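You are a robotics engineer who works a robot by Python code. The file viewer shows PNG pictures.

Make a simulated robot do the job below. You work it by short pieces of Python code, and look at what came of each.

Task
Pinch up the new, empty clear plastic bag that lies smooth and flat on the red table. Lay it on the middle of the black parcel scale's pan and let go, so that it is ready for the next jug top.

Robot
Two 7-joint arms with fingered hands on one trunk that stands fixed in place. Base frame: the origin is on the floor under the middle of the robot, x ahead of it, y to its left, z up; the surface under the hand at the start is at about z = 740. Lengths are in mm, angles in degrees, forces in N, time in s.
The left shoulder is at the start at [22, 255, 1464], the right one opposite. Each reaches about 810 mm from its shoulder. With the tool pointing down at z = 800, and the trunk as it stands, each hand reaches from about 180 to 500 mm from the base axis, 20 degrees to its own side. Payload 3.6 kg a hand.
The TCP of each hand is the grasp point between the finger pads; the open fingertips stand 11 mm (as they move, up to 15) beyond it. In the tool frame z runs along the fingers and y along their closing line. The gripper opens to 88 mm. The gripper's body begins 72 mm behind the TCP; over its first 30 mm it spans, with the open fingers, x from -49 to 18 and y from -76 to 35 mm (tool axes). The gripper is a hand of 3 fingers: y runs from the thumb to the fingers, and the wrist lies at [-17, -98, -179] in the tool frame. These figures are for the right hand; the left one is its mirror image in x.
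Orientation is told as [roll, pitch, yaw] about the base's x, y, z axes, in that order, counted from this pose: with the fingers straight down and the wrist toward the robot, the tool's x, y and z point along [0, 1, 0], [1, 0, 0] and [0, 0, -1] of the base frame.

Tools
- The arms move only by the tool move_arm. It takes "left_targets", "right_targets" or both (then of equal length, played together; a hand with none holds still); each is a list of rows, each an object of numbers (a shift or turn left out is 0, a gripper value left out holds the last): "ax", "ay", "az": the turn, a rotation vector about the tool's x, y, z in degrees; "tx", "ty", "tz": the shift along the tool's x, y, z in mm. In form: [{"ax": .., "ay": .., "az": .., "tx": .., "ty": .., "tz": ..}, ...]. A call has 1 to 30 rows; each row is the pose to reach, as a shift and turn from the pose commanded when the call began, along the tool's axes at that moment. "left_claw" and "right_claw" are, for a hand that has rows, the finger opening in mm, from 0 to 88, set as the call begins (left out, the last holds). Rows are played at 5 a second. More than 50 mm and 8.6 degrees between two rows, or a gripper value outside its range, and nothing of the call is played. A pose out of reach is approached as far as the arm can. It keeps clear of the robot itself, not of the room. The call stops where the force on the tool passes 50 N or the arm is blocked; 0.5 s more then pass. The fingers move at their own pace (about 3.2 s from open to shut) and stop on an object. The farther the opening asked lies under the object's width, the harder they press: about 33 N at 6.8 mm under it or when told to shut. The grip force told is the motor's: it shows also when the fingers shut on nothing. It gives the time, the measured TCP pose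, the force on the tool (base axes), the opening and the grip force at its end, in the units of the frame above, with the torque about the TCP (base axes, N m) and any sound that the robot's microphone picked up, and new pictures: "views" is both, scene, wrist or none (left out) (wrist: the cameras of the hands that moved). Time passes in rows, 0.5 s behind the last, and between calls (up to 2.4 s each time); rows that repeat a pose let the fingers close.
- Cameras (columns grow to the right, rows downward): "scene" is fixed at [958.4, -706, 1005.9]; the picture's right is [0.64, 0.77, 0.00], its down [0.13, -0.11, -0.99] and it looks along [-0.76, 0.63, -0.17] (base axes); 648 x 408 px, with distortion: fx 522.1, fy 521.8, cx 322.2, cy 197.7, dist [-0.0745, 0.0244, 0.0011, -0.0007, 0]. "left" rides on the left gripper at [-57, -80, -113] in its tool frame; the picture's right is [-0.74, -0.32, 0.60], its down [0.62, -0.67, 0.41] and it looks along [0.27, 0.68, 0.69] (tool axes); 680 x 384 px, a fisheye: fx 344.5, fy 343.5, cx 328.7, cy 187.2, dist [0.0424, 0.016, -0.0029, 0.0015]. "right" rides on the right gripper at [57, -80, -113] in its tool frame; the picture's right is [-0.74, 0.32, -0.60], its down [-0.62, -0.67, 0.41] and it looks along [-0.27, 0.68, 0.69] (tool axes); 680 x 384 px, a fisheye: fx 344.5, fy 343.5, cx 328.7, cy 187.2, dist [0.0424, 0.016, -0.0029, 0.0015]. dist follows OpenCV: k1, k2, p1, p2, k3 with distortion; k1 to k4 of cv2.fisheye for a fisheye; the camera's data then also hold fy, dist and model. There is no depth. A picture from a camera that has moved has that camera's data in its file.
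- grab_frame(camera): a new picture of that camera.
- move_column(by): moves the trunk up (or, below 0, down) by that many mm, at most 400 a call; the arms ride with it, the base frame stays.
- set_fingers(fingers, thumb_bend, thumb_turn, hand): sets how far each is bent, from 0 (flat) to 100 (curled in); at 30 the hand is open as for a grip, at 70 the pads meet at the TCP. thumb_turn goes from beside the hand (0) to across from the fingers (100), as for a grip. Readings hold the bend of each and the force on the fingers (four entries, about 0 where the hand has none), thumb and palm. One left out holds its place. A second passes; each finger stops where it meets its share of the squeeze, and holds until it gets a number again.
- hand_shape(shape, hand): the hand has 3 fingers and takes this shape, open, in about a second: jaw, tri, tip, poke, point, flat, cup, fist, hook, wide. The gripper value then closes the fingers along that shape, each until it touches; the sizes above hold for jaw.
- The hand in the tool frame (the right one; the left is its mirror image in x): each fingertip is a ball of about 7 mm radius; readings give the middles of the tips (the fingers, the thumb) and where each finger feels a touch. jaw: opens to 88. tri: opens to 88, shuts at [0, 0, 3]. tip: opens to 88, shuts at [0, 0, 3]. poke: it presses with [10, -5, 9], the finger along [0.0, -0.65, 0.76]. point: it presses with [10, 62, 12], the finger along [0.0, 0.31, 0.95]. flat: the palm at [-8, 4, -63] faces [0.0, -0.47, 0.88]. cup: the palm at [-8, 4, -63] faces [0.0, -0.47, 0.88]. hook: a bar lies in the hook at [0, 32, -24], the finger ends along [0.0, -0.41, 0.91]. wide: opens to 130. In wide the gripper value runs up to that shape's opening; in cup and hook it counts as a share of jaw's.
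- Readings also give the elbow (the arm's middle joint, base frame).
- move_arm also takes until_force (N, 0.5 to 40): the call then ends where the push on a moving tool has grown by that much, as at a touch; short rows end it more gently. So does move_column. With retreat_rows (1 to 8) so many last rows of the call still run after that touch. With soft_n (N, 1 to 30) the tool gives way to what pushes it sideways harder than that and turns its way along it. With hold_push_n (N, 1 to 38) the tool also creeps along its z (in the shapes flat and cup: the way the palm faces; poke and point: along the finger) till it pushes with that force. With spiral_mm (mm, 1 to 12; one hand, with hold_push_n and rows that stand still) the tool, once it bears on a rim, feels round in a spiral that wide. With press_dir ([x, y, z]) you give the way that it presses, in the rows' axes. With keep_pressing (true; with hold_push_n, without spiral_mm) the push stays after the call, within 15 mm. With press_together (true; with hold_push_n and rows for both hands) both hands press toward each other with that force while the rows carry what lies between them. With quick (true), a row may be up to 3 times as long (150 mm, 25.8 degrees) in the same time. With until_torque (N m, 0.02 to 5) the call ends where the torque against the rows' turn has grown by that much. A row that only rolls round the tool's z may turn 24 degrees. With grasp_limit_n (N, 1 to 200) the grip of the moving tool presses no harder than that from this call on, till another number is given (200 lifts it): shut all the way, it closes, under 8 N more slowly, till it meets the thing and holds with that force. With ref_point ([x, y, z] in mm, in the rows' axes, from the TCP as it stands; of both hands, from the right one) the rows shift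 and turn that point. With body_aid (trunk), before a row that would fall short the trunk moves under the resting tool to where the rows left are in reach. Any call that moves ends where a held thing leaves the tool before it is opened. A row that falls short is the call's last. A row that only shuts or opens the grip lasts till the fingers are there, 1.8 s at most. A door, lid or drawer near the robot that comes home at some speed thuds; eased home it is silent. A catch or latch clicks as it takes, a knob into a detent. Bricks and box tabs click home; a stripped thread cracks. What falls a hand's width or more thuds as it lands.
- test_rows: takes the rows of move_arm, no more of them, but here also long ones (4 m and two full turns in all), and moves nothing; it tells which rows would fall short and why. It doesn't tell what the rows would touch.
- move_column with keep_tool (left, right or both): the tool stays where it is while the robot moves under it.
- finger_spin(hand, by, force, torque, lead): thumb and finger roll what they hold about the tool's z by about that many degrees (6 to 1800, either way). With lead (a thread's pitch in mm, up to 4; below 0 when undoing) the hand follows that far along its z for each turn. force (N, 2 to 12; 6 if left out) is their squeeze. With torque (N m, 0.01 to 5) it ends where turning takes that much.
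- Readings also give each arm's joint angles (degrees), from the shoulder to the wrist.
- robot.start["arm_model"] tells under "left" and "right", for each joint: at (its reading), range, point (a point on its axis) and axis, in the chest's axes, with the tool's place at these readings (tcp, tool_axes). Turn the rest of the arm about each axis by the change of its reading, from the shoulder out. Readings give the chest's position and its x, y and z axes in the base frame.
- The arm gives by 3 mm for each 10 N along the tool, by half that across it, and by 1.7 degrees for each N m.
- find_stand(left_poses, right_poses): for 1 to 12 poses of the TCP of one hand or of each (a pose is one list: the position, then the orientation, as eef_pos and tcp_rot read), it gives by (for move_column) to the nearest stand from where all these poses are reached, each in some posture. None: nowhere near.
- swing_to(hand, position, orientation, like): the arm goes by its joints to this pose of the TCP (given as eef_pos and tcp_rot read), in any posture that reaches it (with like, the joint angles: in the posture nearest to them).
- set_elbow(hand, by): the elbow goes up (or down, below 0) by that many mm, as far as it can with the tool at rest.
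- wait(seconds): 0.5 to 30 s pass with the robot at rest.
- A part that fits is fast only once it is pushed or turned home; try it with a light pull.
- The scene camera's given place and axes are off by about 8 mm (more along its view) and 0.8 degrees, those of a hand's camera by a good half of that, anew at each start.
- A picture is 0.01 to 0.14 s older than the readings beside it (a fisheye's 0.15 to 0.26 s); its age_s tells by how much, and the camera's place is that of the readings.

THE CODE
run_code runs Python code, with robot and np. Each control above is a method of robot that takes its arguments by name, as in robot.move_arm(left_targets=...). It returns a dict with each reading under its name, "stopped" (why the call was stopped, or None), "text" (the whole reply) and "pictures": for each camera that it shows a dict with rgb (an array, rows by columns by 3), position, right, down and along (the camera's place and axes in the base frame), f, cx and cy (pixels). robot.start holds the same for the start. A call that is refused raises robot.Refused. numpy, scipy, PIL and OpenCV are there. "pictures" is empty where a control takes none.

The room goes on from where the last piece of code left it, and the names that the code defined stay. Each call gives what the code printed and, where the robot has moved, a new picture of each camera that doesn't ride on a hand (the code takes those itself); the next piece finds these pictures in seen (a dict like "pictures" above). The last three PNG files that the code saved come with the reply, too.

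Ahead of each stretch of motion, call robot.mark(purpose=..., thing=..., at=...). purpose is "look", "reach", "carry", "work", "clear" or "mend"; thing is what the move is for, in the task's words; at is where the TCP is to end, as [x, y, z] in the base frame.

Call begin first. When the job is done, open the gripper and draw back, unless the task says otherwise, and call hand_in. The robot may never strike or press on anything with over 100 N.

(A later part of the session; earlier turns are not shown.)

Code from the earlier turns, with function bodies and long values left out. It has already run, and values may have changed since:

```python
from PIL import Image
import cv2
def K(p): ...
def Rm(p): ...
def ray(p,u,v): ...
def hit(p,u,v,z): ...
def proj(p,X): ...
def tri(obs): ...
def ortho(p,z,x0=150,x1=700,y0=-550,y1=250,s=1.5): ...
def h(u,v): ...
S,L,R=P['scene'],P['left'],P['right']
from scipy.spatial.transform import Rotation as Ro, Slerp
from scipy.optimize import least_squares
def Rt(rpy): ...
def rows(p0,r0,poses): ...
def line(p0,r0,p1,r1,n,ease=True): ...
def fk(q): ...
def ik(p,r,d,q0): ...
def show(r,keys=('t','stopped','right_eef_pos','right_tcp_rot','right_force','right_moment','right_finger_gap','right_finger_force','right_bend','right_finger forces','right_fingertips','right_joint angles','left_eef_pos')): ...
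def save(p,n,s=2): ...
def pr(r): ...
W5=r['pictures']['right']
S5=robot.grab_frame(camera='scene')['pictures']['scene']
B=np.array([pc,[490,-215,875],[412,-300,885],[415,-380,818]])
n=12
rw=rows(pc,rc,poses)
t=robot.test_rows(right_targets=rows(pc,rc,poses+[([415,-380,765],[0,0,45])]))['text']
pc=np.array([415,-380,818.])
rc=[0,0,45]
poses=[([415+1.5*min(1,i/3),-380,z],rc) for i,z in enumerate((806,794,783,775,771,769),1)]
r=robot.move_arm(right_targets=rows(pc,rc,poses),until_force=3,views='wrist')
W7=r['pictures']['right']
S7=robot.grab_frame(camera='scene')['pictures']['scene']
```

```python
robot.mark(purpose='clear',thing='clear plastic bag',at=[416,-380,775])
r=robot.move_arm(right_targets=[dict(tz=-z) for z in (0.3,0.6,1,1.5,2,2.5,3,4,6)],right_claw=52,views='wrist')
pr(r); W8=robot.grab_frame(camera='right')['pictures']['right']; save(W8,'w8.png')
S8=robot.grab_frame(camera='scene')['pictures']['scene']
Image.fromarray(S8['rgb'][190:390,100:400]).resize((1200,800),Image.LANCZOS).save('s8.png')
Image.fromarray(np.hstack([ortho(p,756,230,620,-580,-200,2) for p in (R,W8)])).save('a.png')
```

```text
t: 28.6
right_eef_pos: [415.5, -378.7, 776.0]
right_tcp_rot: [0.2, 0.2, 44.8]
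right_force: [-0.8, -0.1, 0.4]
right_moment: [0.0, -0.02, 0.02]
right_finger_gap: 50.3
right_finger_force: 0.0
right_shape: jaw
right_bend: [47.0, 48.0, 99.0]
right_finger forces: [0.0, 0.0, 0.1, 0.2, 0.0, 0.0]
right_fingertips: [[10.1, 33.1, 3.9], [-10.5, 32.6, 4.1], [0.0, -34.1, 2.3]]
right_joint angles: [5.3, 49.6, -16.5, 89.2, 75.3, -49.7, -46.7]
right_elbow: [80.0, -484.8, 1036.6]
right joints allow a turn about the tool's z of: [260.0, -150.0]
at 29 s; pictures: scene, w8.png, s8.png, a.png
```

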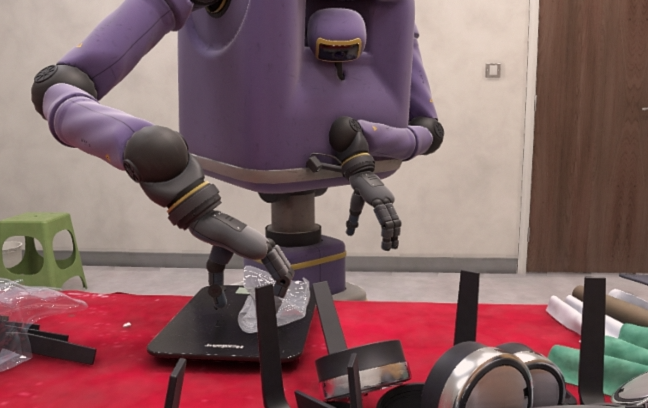

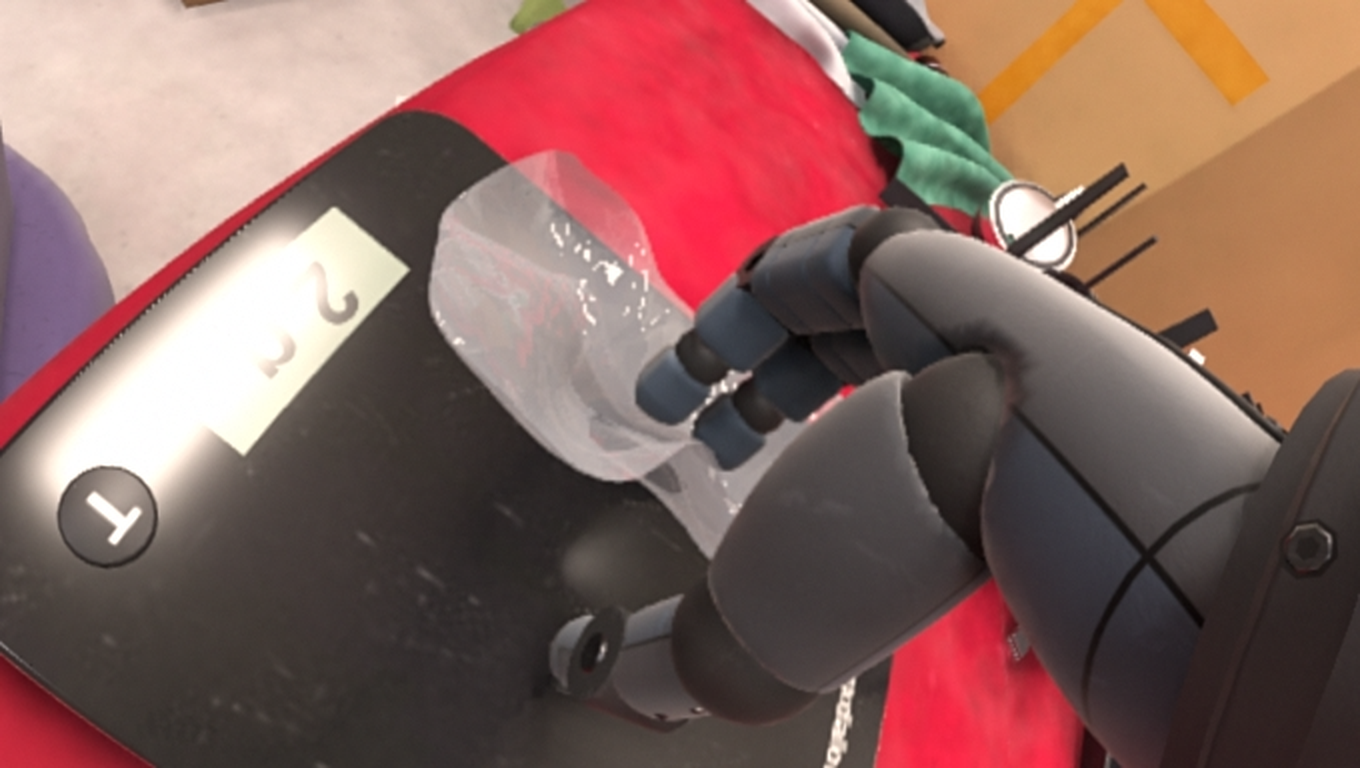

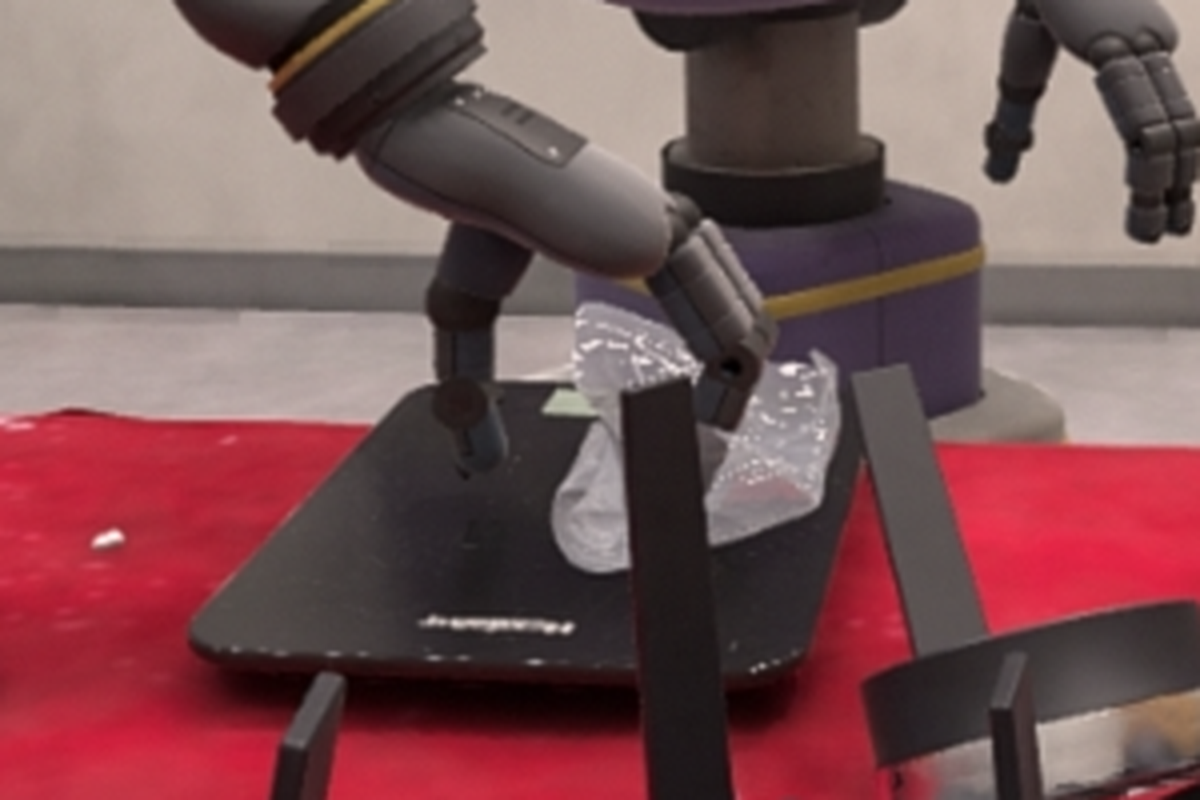

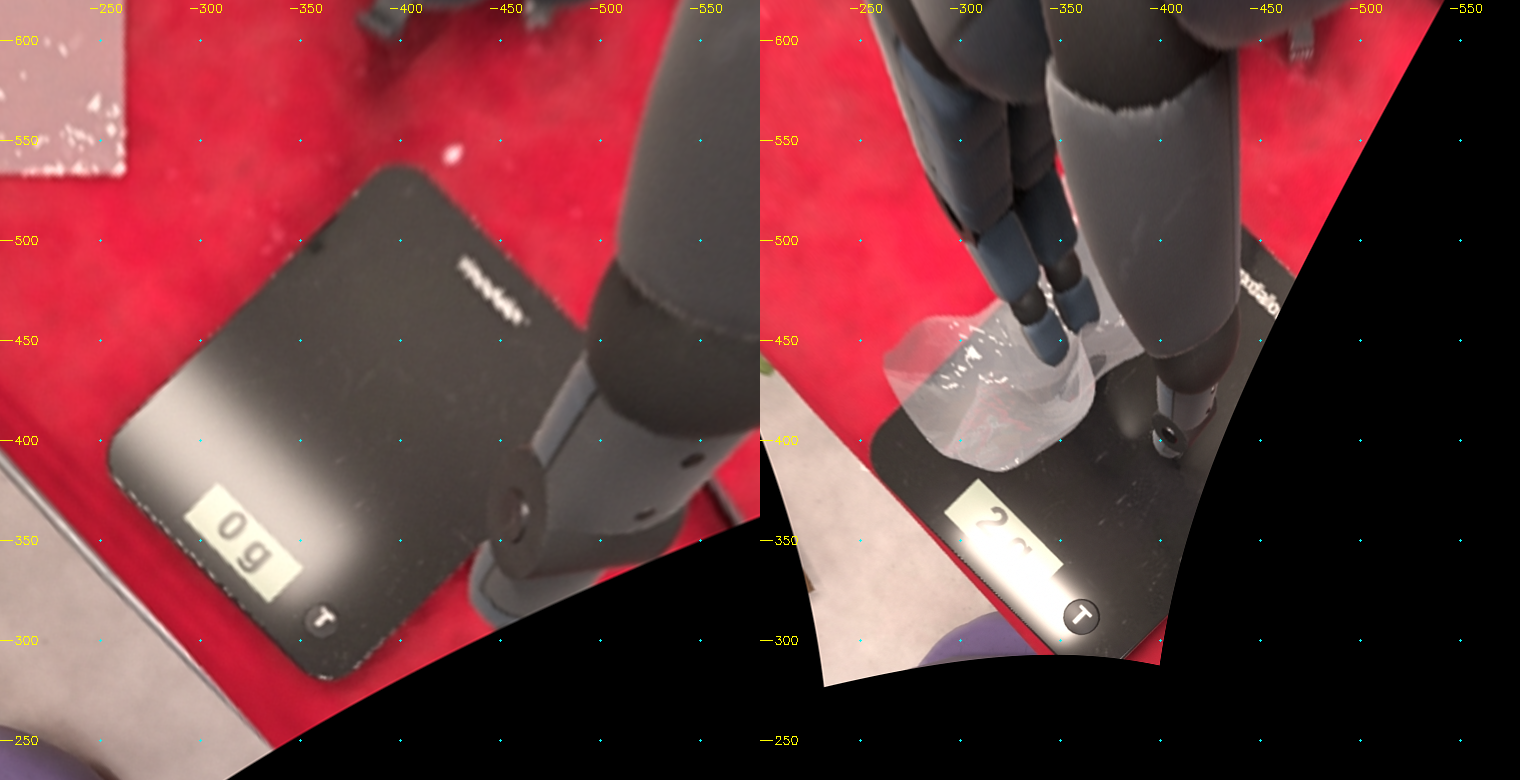

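```python
def avg(c,n=6):
    ps=[robot.grab_frame(camera=c) for _ in range(n)]
    print([p.get('t') for p in ps])
    p=dict(ps[-1]['pictures'][c]);p['rgb']=np.mean([q['pictures'][c]['rgb'] for q in ps],0).astype(np.uint8);return p
W8=avg('right',3);S8=avg('scene',3)
Image.fromarray(W8['rgb'][60:310,190:450]).resize((1300,1250),Image.BICUBIC).save('w8.png')
Image.fromarray(S8['rgb'][240:360,190:340]).resize((1200,960),Image.BICUBIC).save('s8.png')
save(robot.grab_frame(camera='left')['pictures']['left'],'l8.png')
```

```text
[None, None, None]
[None, None, None]
at 29 s; pictures: w8.png, s8.png, l8.png
```

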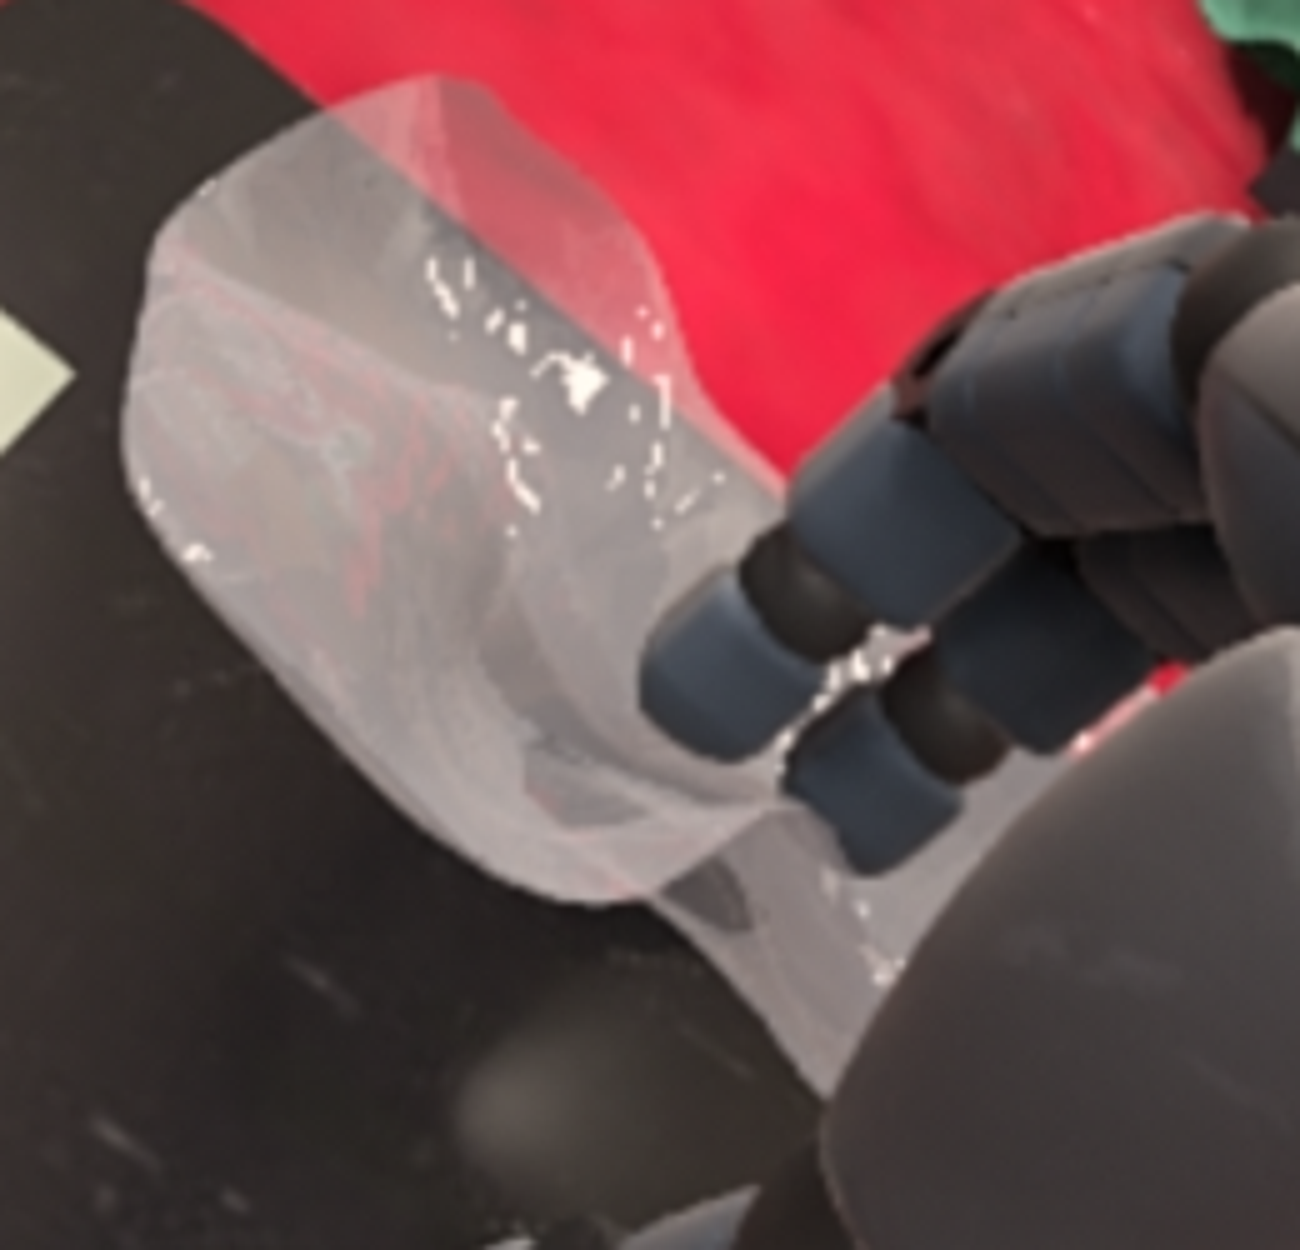

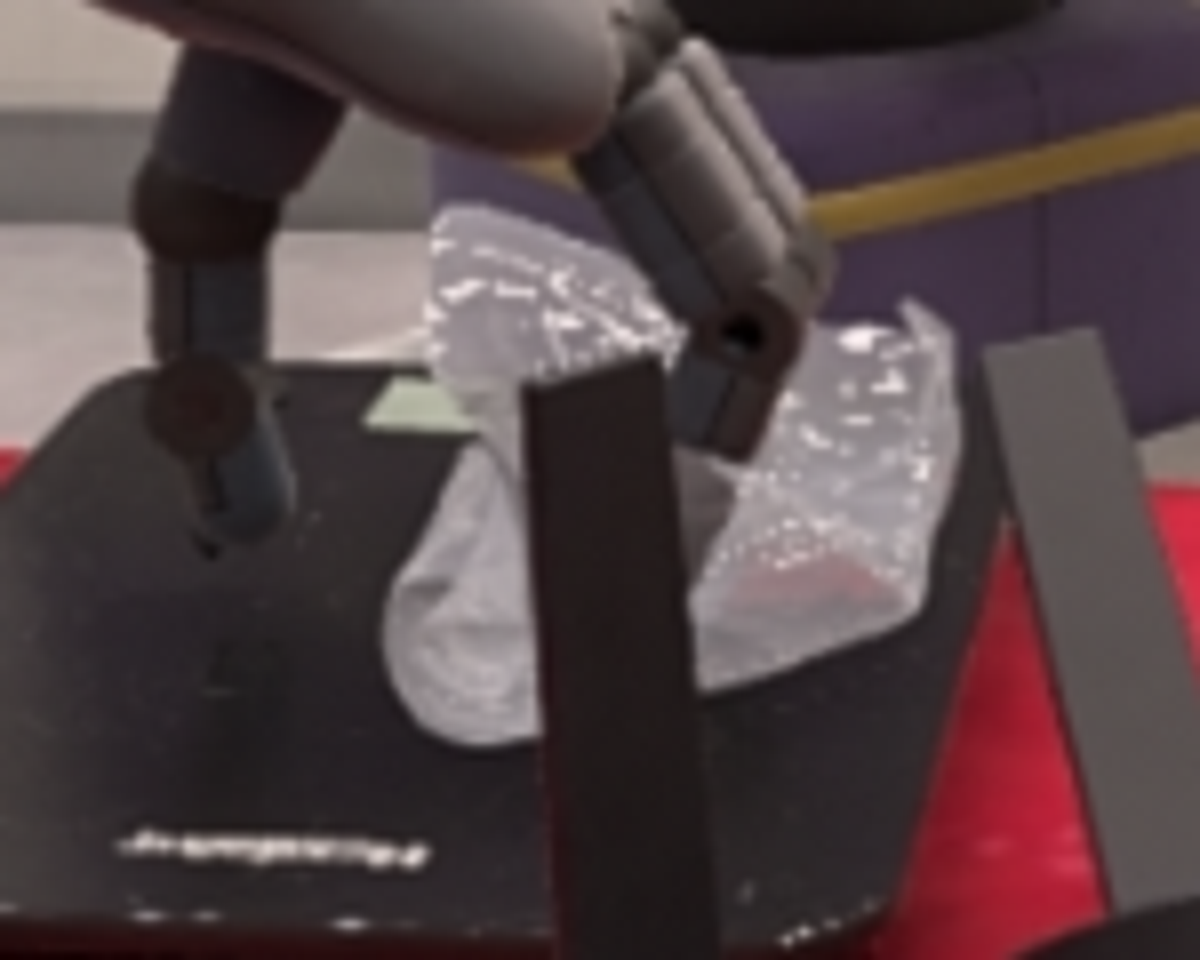

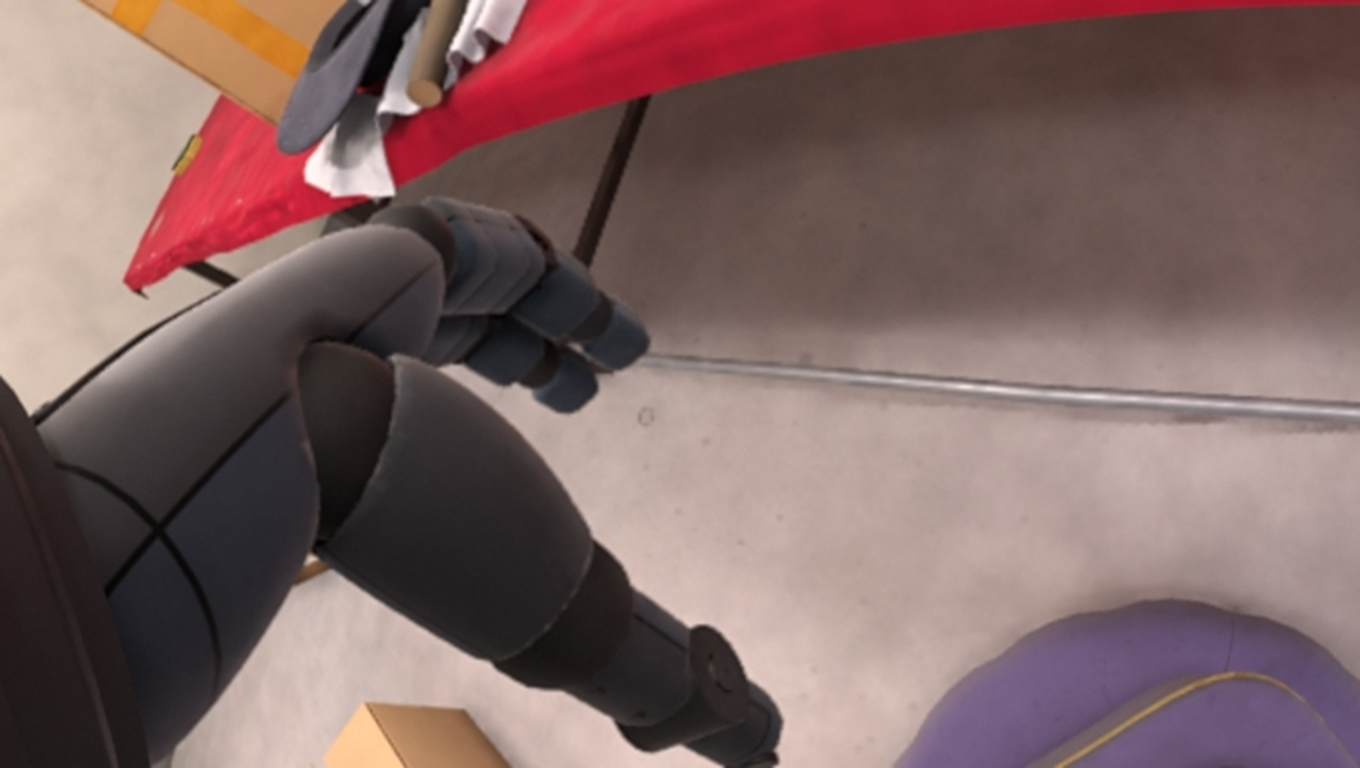

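```python
PC=np.array([409.5,-381.5,756]);U=np.array([1,-1,0])/2**.5;V=np.array([1,1,0])/2**.5
def portho(p,z=756,s=3,a=150,b=130):
    us=np.arange(a,-a,-1/s);vs=np.arange(b,-b,-1/s);VV,UU=np.meshgrid(vs,us)
    X=PC+UU.reshape(-1,1)*U+VV.reshape(-1,1)*V;X[:,2]=z
    uv=proj(p,X).astype(np.float32)
    im=cv2.remap(p['rgb'],uv[:,0].reshape(UU.shape),uv[:,1].reshape(UU.shape),cv2.INTER_CUBIC).copy()
    for u in range(-100,101,20):
        for v in range(-80,81,20): cv2.circle(im,(int((b-v)*s),int((a-u)*s)),4 if u==v==0 else 1,(0,255,255),-1)
    return im
def look(n):
    w=robot.grab_frame(camera='right')['pictures']['right'];s=robot.grab_frame(camera='scene')['pictures']['scene']
    save(w,f'w{n}.png');Image.fromarray(s['rgb'][220:380,120:360]).resize((1200,800),Image.BICUBIC).save(f's{n}.png')
    Image.fromarray(np.hstack([portho(w),portho(s)])).save(f'o{n}.png');return w,s
robot.mark(purpose='mend',thing='clear plastic bag',at=[391,-403,773])
r=robot.move_arm(right_targets=[dict(ty=-y,tz=z) for y,z in ((1,2),(5,3),(11,3),(18,3),(25,3),(31,3),(35,3))])
pr(r);W9,S9=look(9)
```

```text
t: 30.4
right_eef_pos: [390.8, -403.3, 773.8]
right_tcp_rot: [0.2, 0.1, 44.8]
right_force: [-0.8, -0.3, 0.6]
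right_moment: [0.03, 0.02, -0.01]
right_finger_gap: 50.3
right_finger_force: 0.1
right_shape: jaw
right_bend: [47.0, 48.0, 99.0]
right_finger forces: [0.1, 0.0, 0.1, 0.1, 0.1, 0.0]
right_fingertips: [[10.1, 33.1, 3.9], [-10.5, 32.6, 4.1], [0.0, -34.1, 2.3]]
right_joint angles: [-0.9, 52.7, -12.7, 89.9, 80.5, -47.8, -51.4]
right_elbow: [60.1, -500.1, 1047.3]
right joints allow a turn about the tool's z of: [270.0, -150.0]
at 30 s; pictures: scene, w9.png, s9.png, o9.png
```

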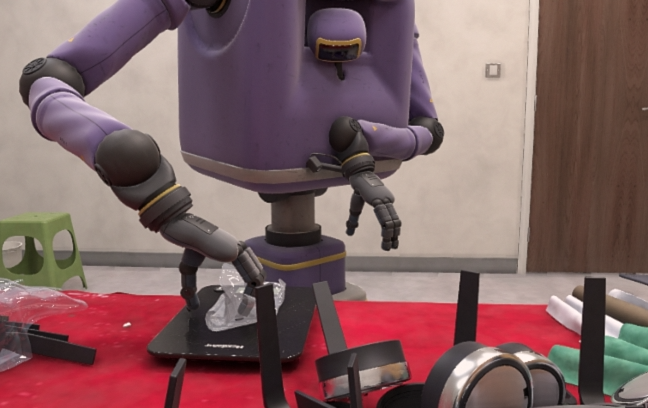

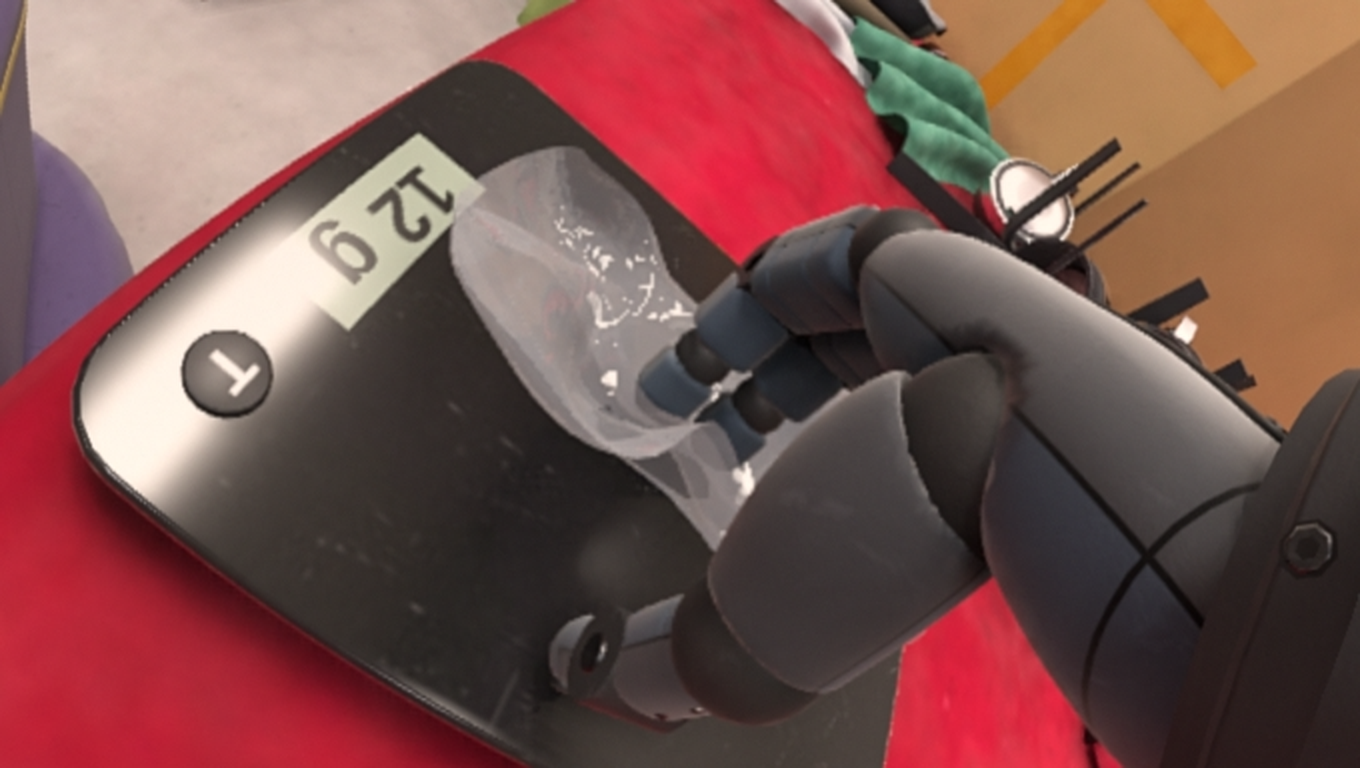

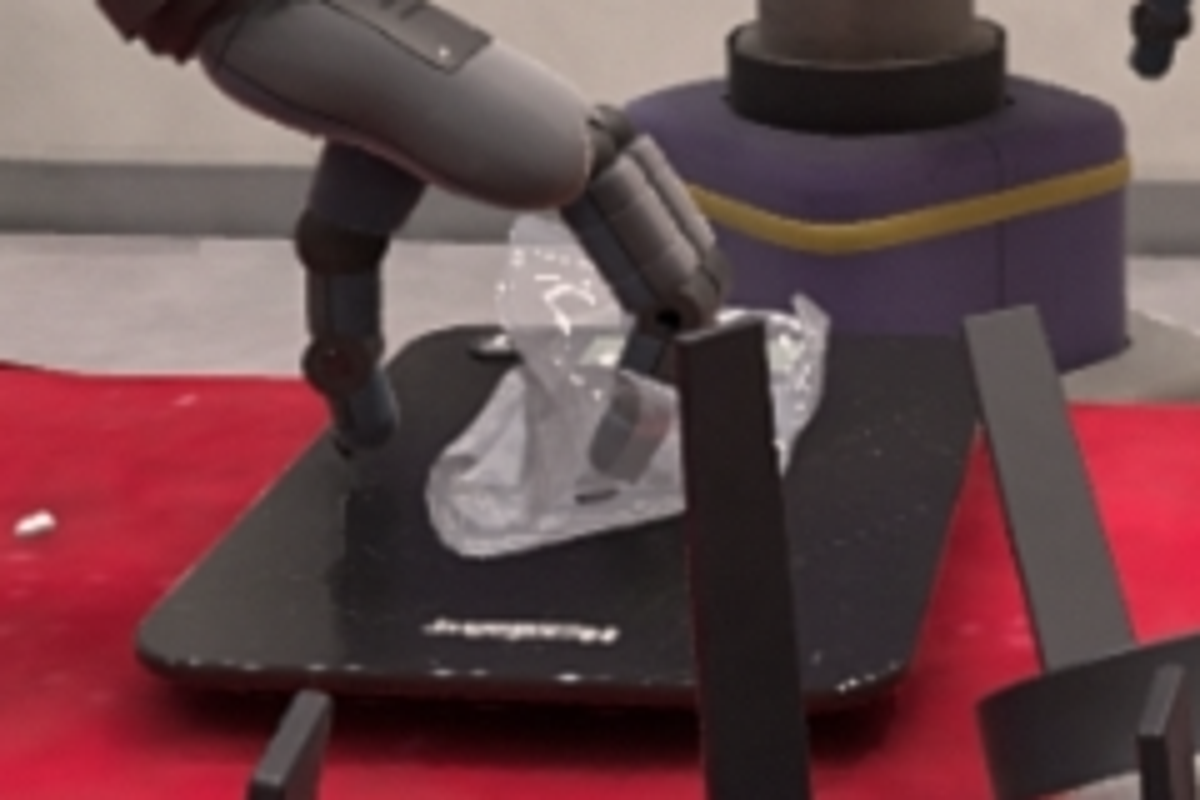

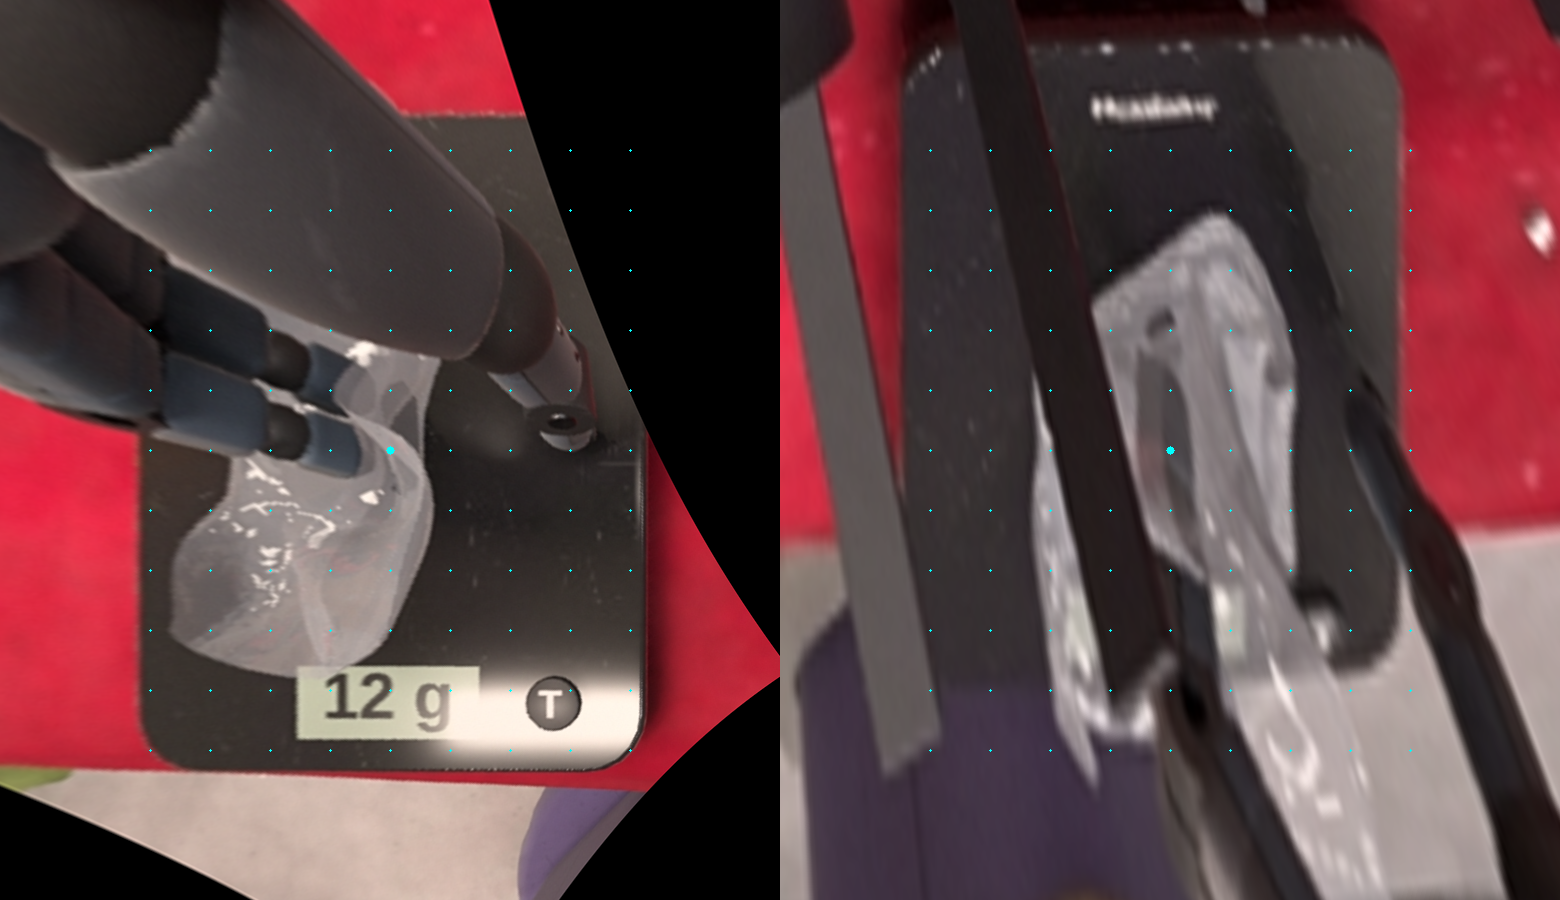

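```python
robot.mark(purpose='clear',thing='clear plastic bag',at=[398,-396,824])
r=robot.move_arm(right_targets=[dict(ty=y,tz=-z) for y,z in ((0,3),(1,8),(3,15),(5,24),(7,34),(9,43),(10,50))])
pr(r);W10,S10=look(10)
```

```text
t: 32.2
right_eef_pos: [398.2, -396.1, 824.6]
right_tcp_rot: [0.2, 0.2, 44.8]
right_force: [-0.2, 0.3, -0.9]
right_moment: [0.0, 0.0, -0.02]
right_finger_gap: 50.3
right_finger_force: 0.1
right_shape: jaw
right_bend: [47.0, 48.0, 99.0]
right_finger forces: [0.0, 0.0, 0.1, 0.0, 0.0, 0.0]
right_fingertips: [[10.1, 33.1, 3.9], [-10.5, 32.6, 4.1], [0.0, -34.1, 2.3]]
right_joint angles: [-1.2, 57.5, -10.5, 98.2, 79.4, -50.8, -42.4]
right_elbow: [58.8, -514.7, 1069.1]
right joints allow a turn about the tool's z of: [280.0, -160.0]
at 32 s; pictures: scene, w10.png, s10.png, o10.png
```

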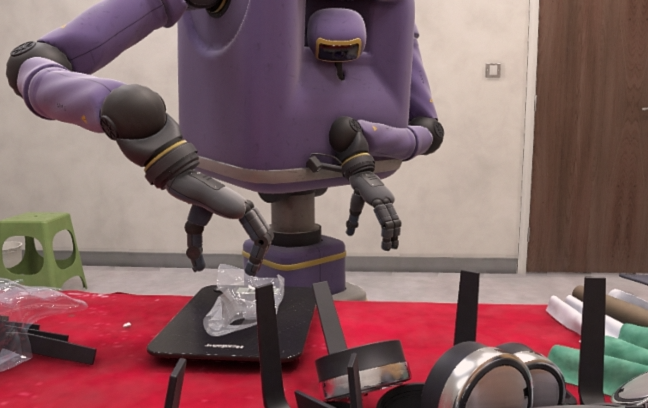

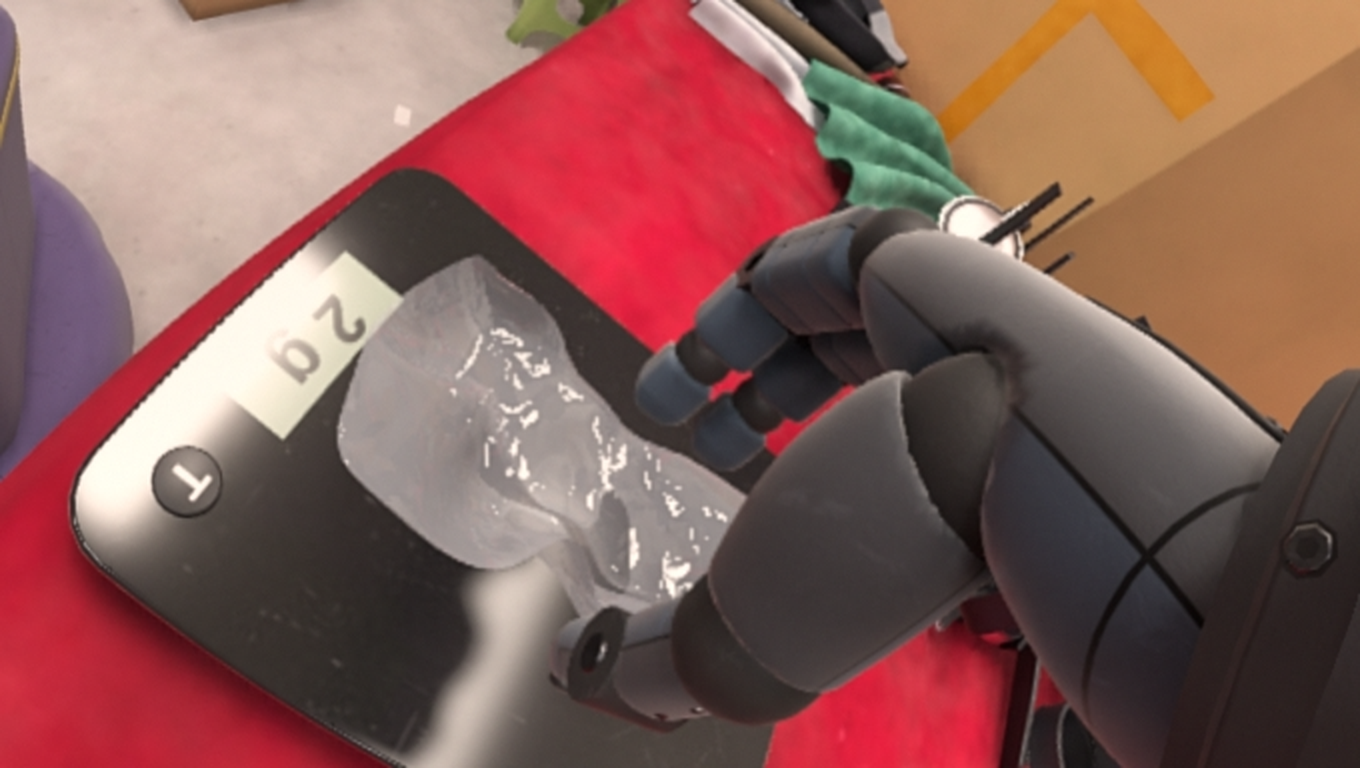

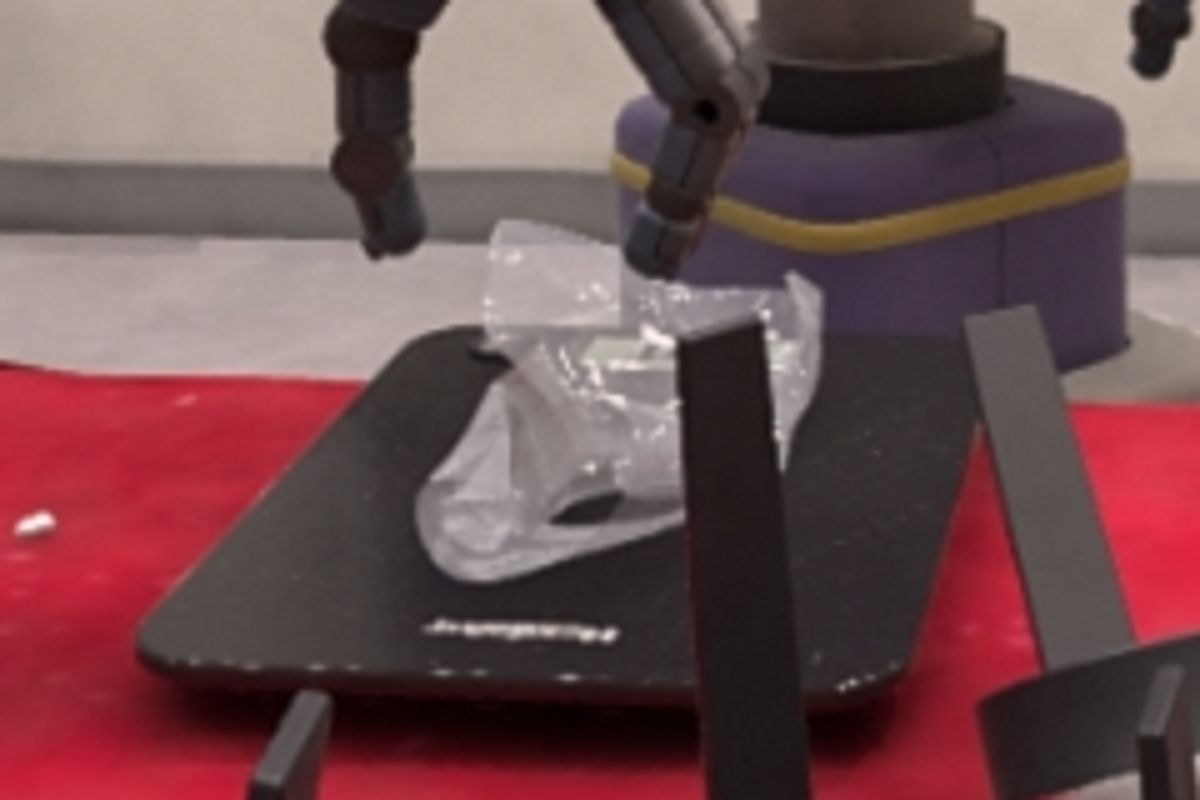

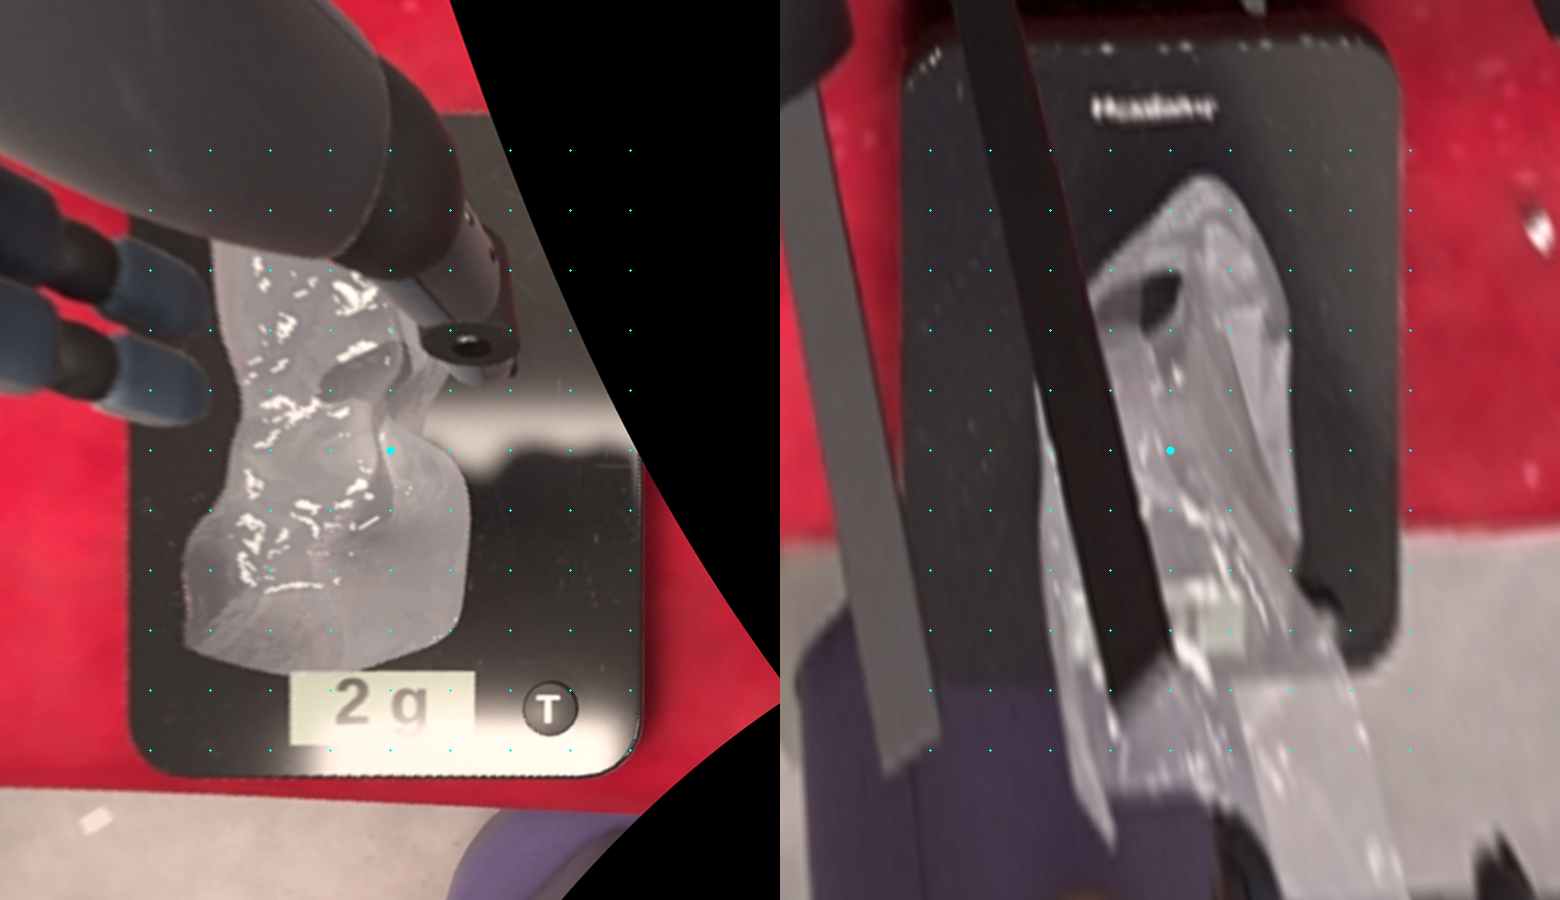

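```python
# correct the scene camera with points measured by the right hand camera
pts=[([545,-262,740.5],h(786,667)),([663,-93,740.5],h(1106,651)),([546,-93,740.5],h(960,603))]
for rr,ss in [((338,527),(560,575)),((379,522),(558,589)),((403,631),(471,588)),((361,640),(478,574)),((619,497),(487,694)),((637,560),(411,691))]:
    pts.append((hit(R,*h(*rr),756),h(*ss)))
tc=np.array(r['right_eef_pos']);A=Rt(r['right_tcp_rot'])
def sc(u,v): return (120+(u+.5)/5-.5,220+(v+.5)/5-.5)
pts+=[(tc+A@np.array([0,-34.1,2.3]),sc(397,230)),(tc+A@np.array([-10.5,32.6,4.1]),sc(652,252))]
def adj(x):
    p=dict(S10);Q=Ro.from_rotvec(x[:3],degrees=True).as_matrix()
    for k in('right','down','along'):p[k]=Q@S10[k]
    p['position']=S10['position']+x[3:];return p
s=least_squares(lambda x:np.r_[(proj(adj(x),[a for a,b in pts])-np.array([b for a,b in pts])).ravel(),x[:3]/.8,x[3:]/8],np.zeros(6))
print(s.x,s.fun);SC=adj(s.x)
def uvz(X): return np.array([(X-PC)@U,(X-PC)@V,X[2]-756])
for n,w,ss in [('closed end +v',(477,256),(790,272)),('closed end -v',(340,455),(498,222))]:
    X,e=tri([(W10,*h(*w)),(SC,*sc(*ss))]);print(n,uvz(X),e)
for ss,z in [((480,583),758),((416,505),770),((685,522),760),((785,470),765)]: print(uvz(hit(SC,*sc(*ss),z)))
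Image.fromarray(np.hstack([portho(W10,768),portho(SC,760)])).save('o.png')
```

```text
[ -0.4   0.8   0.2 -12.9  14.2  -1.5] [-1.7  1.   2.1 -0.3 -4.8 -1.1  2.   1.6 -0.2  0.4  0.3 -0.3  1.1  1.
  0.6  1.4 -1.3  1.1  0.8 -2.9  1.1 -2.  -0.5  1.   0.2 -1.6  1.8 -0.2]
closed end +v [-62.4  33.1  34.7] [array([-1.4,  3.8]), array([ 1.2, -1.2])]
closed end -v [-56.9 -44.1  48.3] [array([-1.6,  6.1]), array([ 1.7, -0.8])]
[ 69.1 -15.5   2. ]
[ 55.1 -34.1  14. ]
[36.8 24.   4. ]
[16.  43.9  9. ]
at 32 s; pictures: o.png
```

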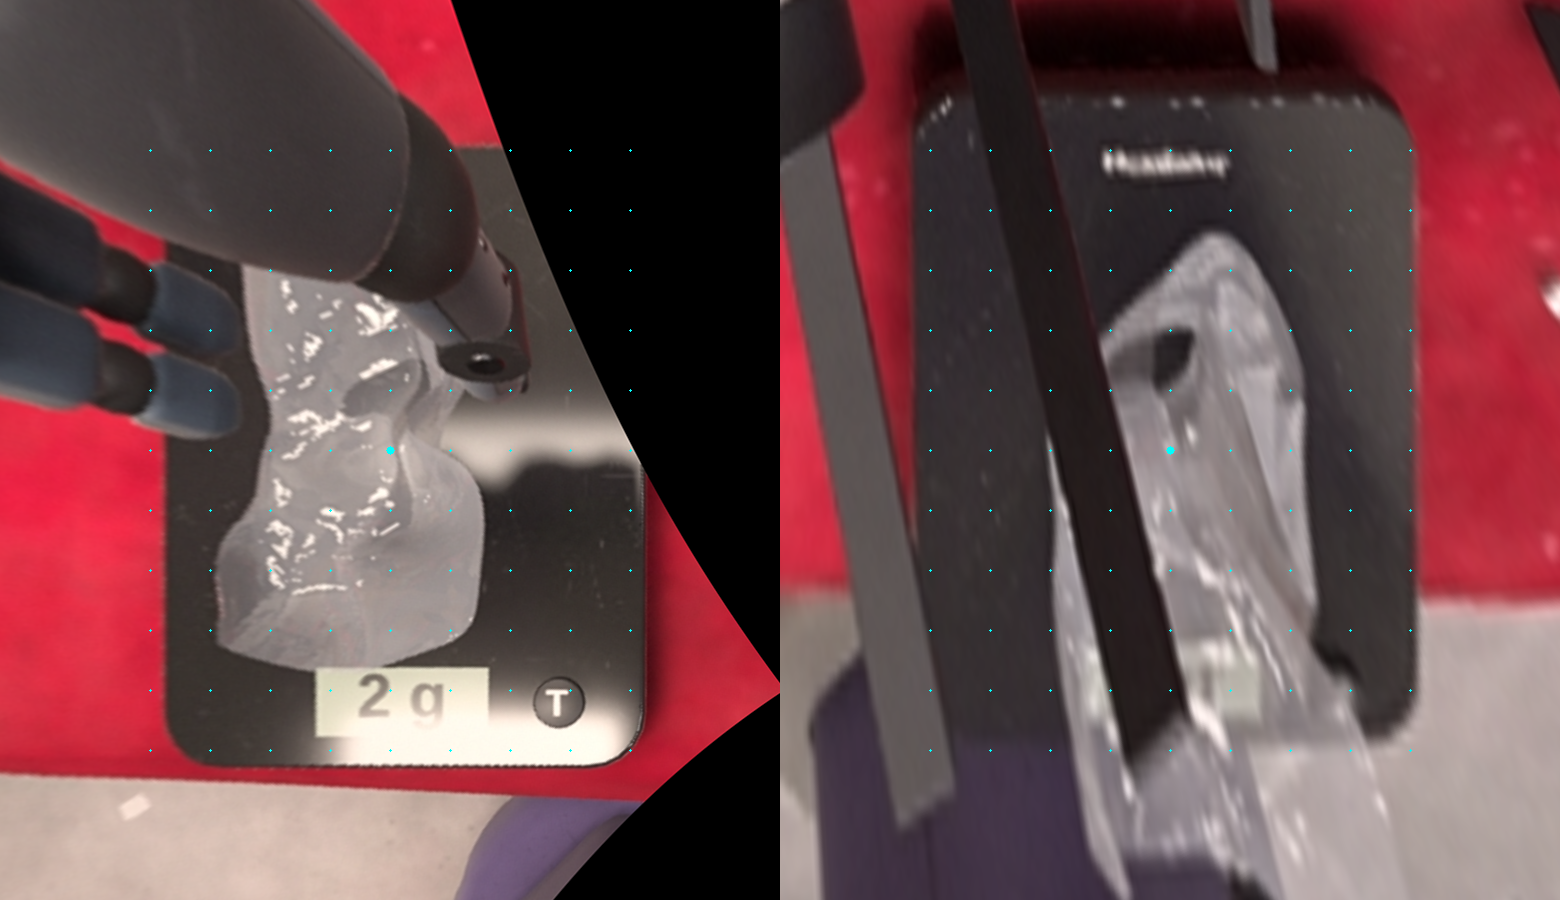

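```python
pc=np.array([398.5,-396.5,824.]);rc=[0,0,45]
robot.mark(purpose='clear',thing='clear plastic bag',at=[365,-400,915])
poses=[]
for i in range(1,8):
    s=i/7;s=s*s*(3-2*s)
    poses.append((pc+np.array([-33.5*s*s,-3.5*s*s,91*s]),[0,0,45-15*s]))
r=robot.move_arm(right_targets=rows(pc,rc,poses),right_claw=88)
pr(r);W11,S11=look(11)
```

```text
t: 34.0
right_eef_pos: [364.9, -402.1, 914.0]
right_tcp_rot: [0.1, 0.0, 29.9]
right_force: [0.4, 0.0, 0.0]
right_moment: [-0.03, -0.03, 0.02]
right_finger_gap: 82.7
right_finger_force: 0.1
right_shape: jaw
right_bend: [30.0, 34.0, 97.0]
right_finger forces: [0.1, 0.1, 0.0, 0.0, 0.1, 0.0]
right_fingertips: [[10.1, 50.9, 3.8], [-10.0, 51.0, 3.5], [-0.2, -52.3, 0.9]]
right_joint angles: [-27.6, 66.2, 16.6, 120.2, 70.9, -49.5, -11.5]
right_elbow: [6.2, -541.3, 1129.8]
right joints allow a turn about the tool's z of: [90.0, -190.0]
at 34 s; pictures: scene, w11.png, s11.png, o11.png
```

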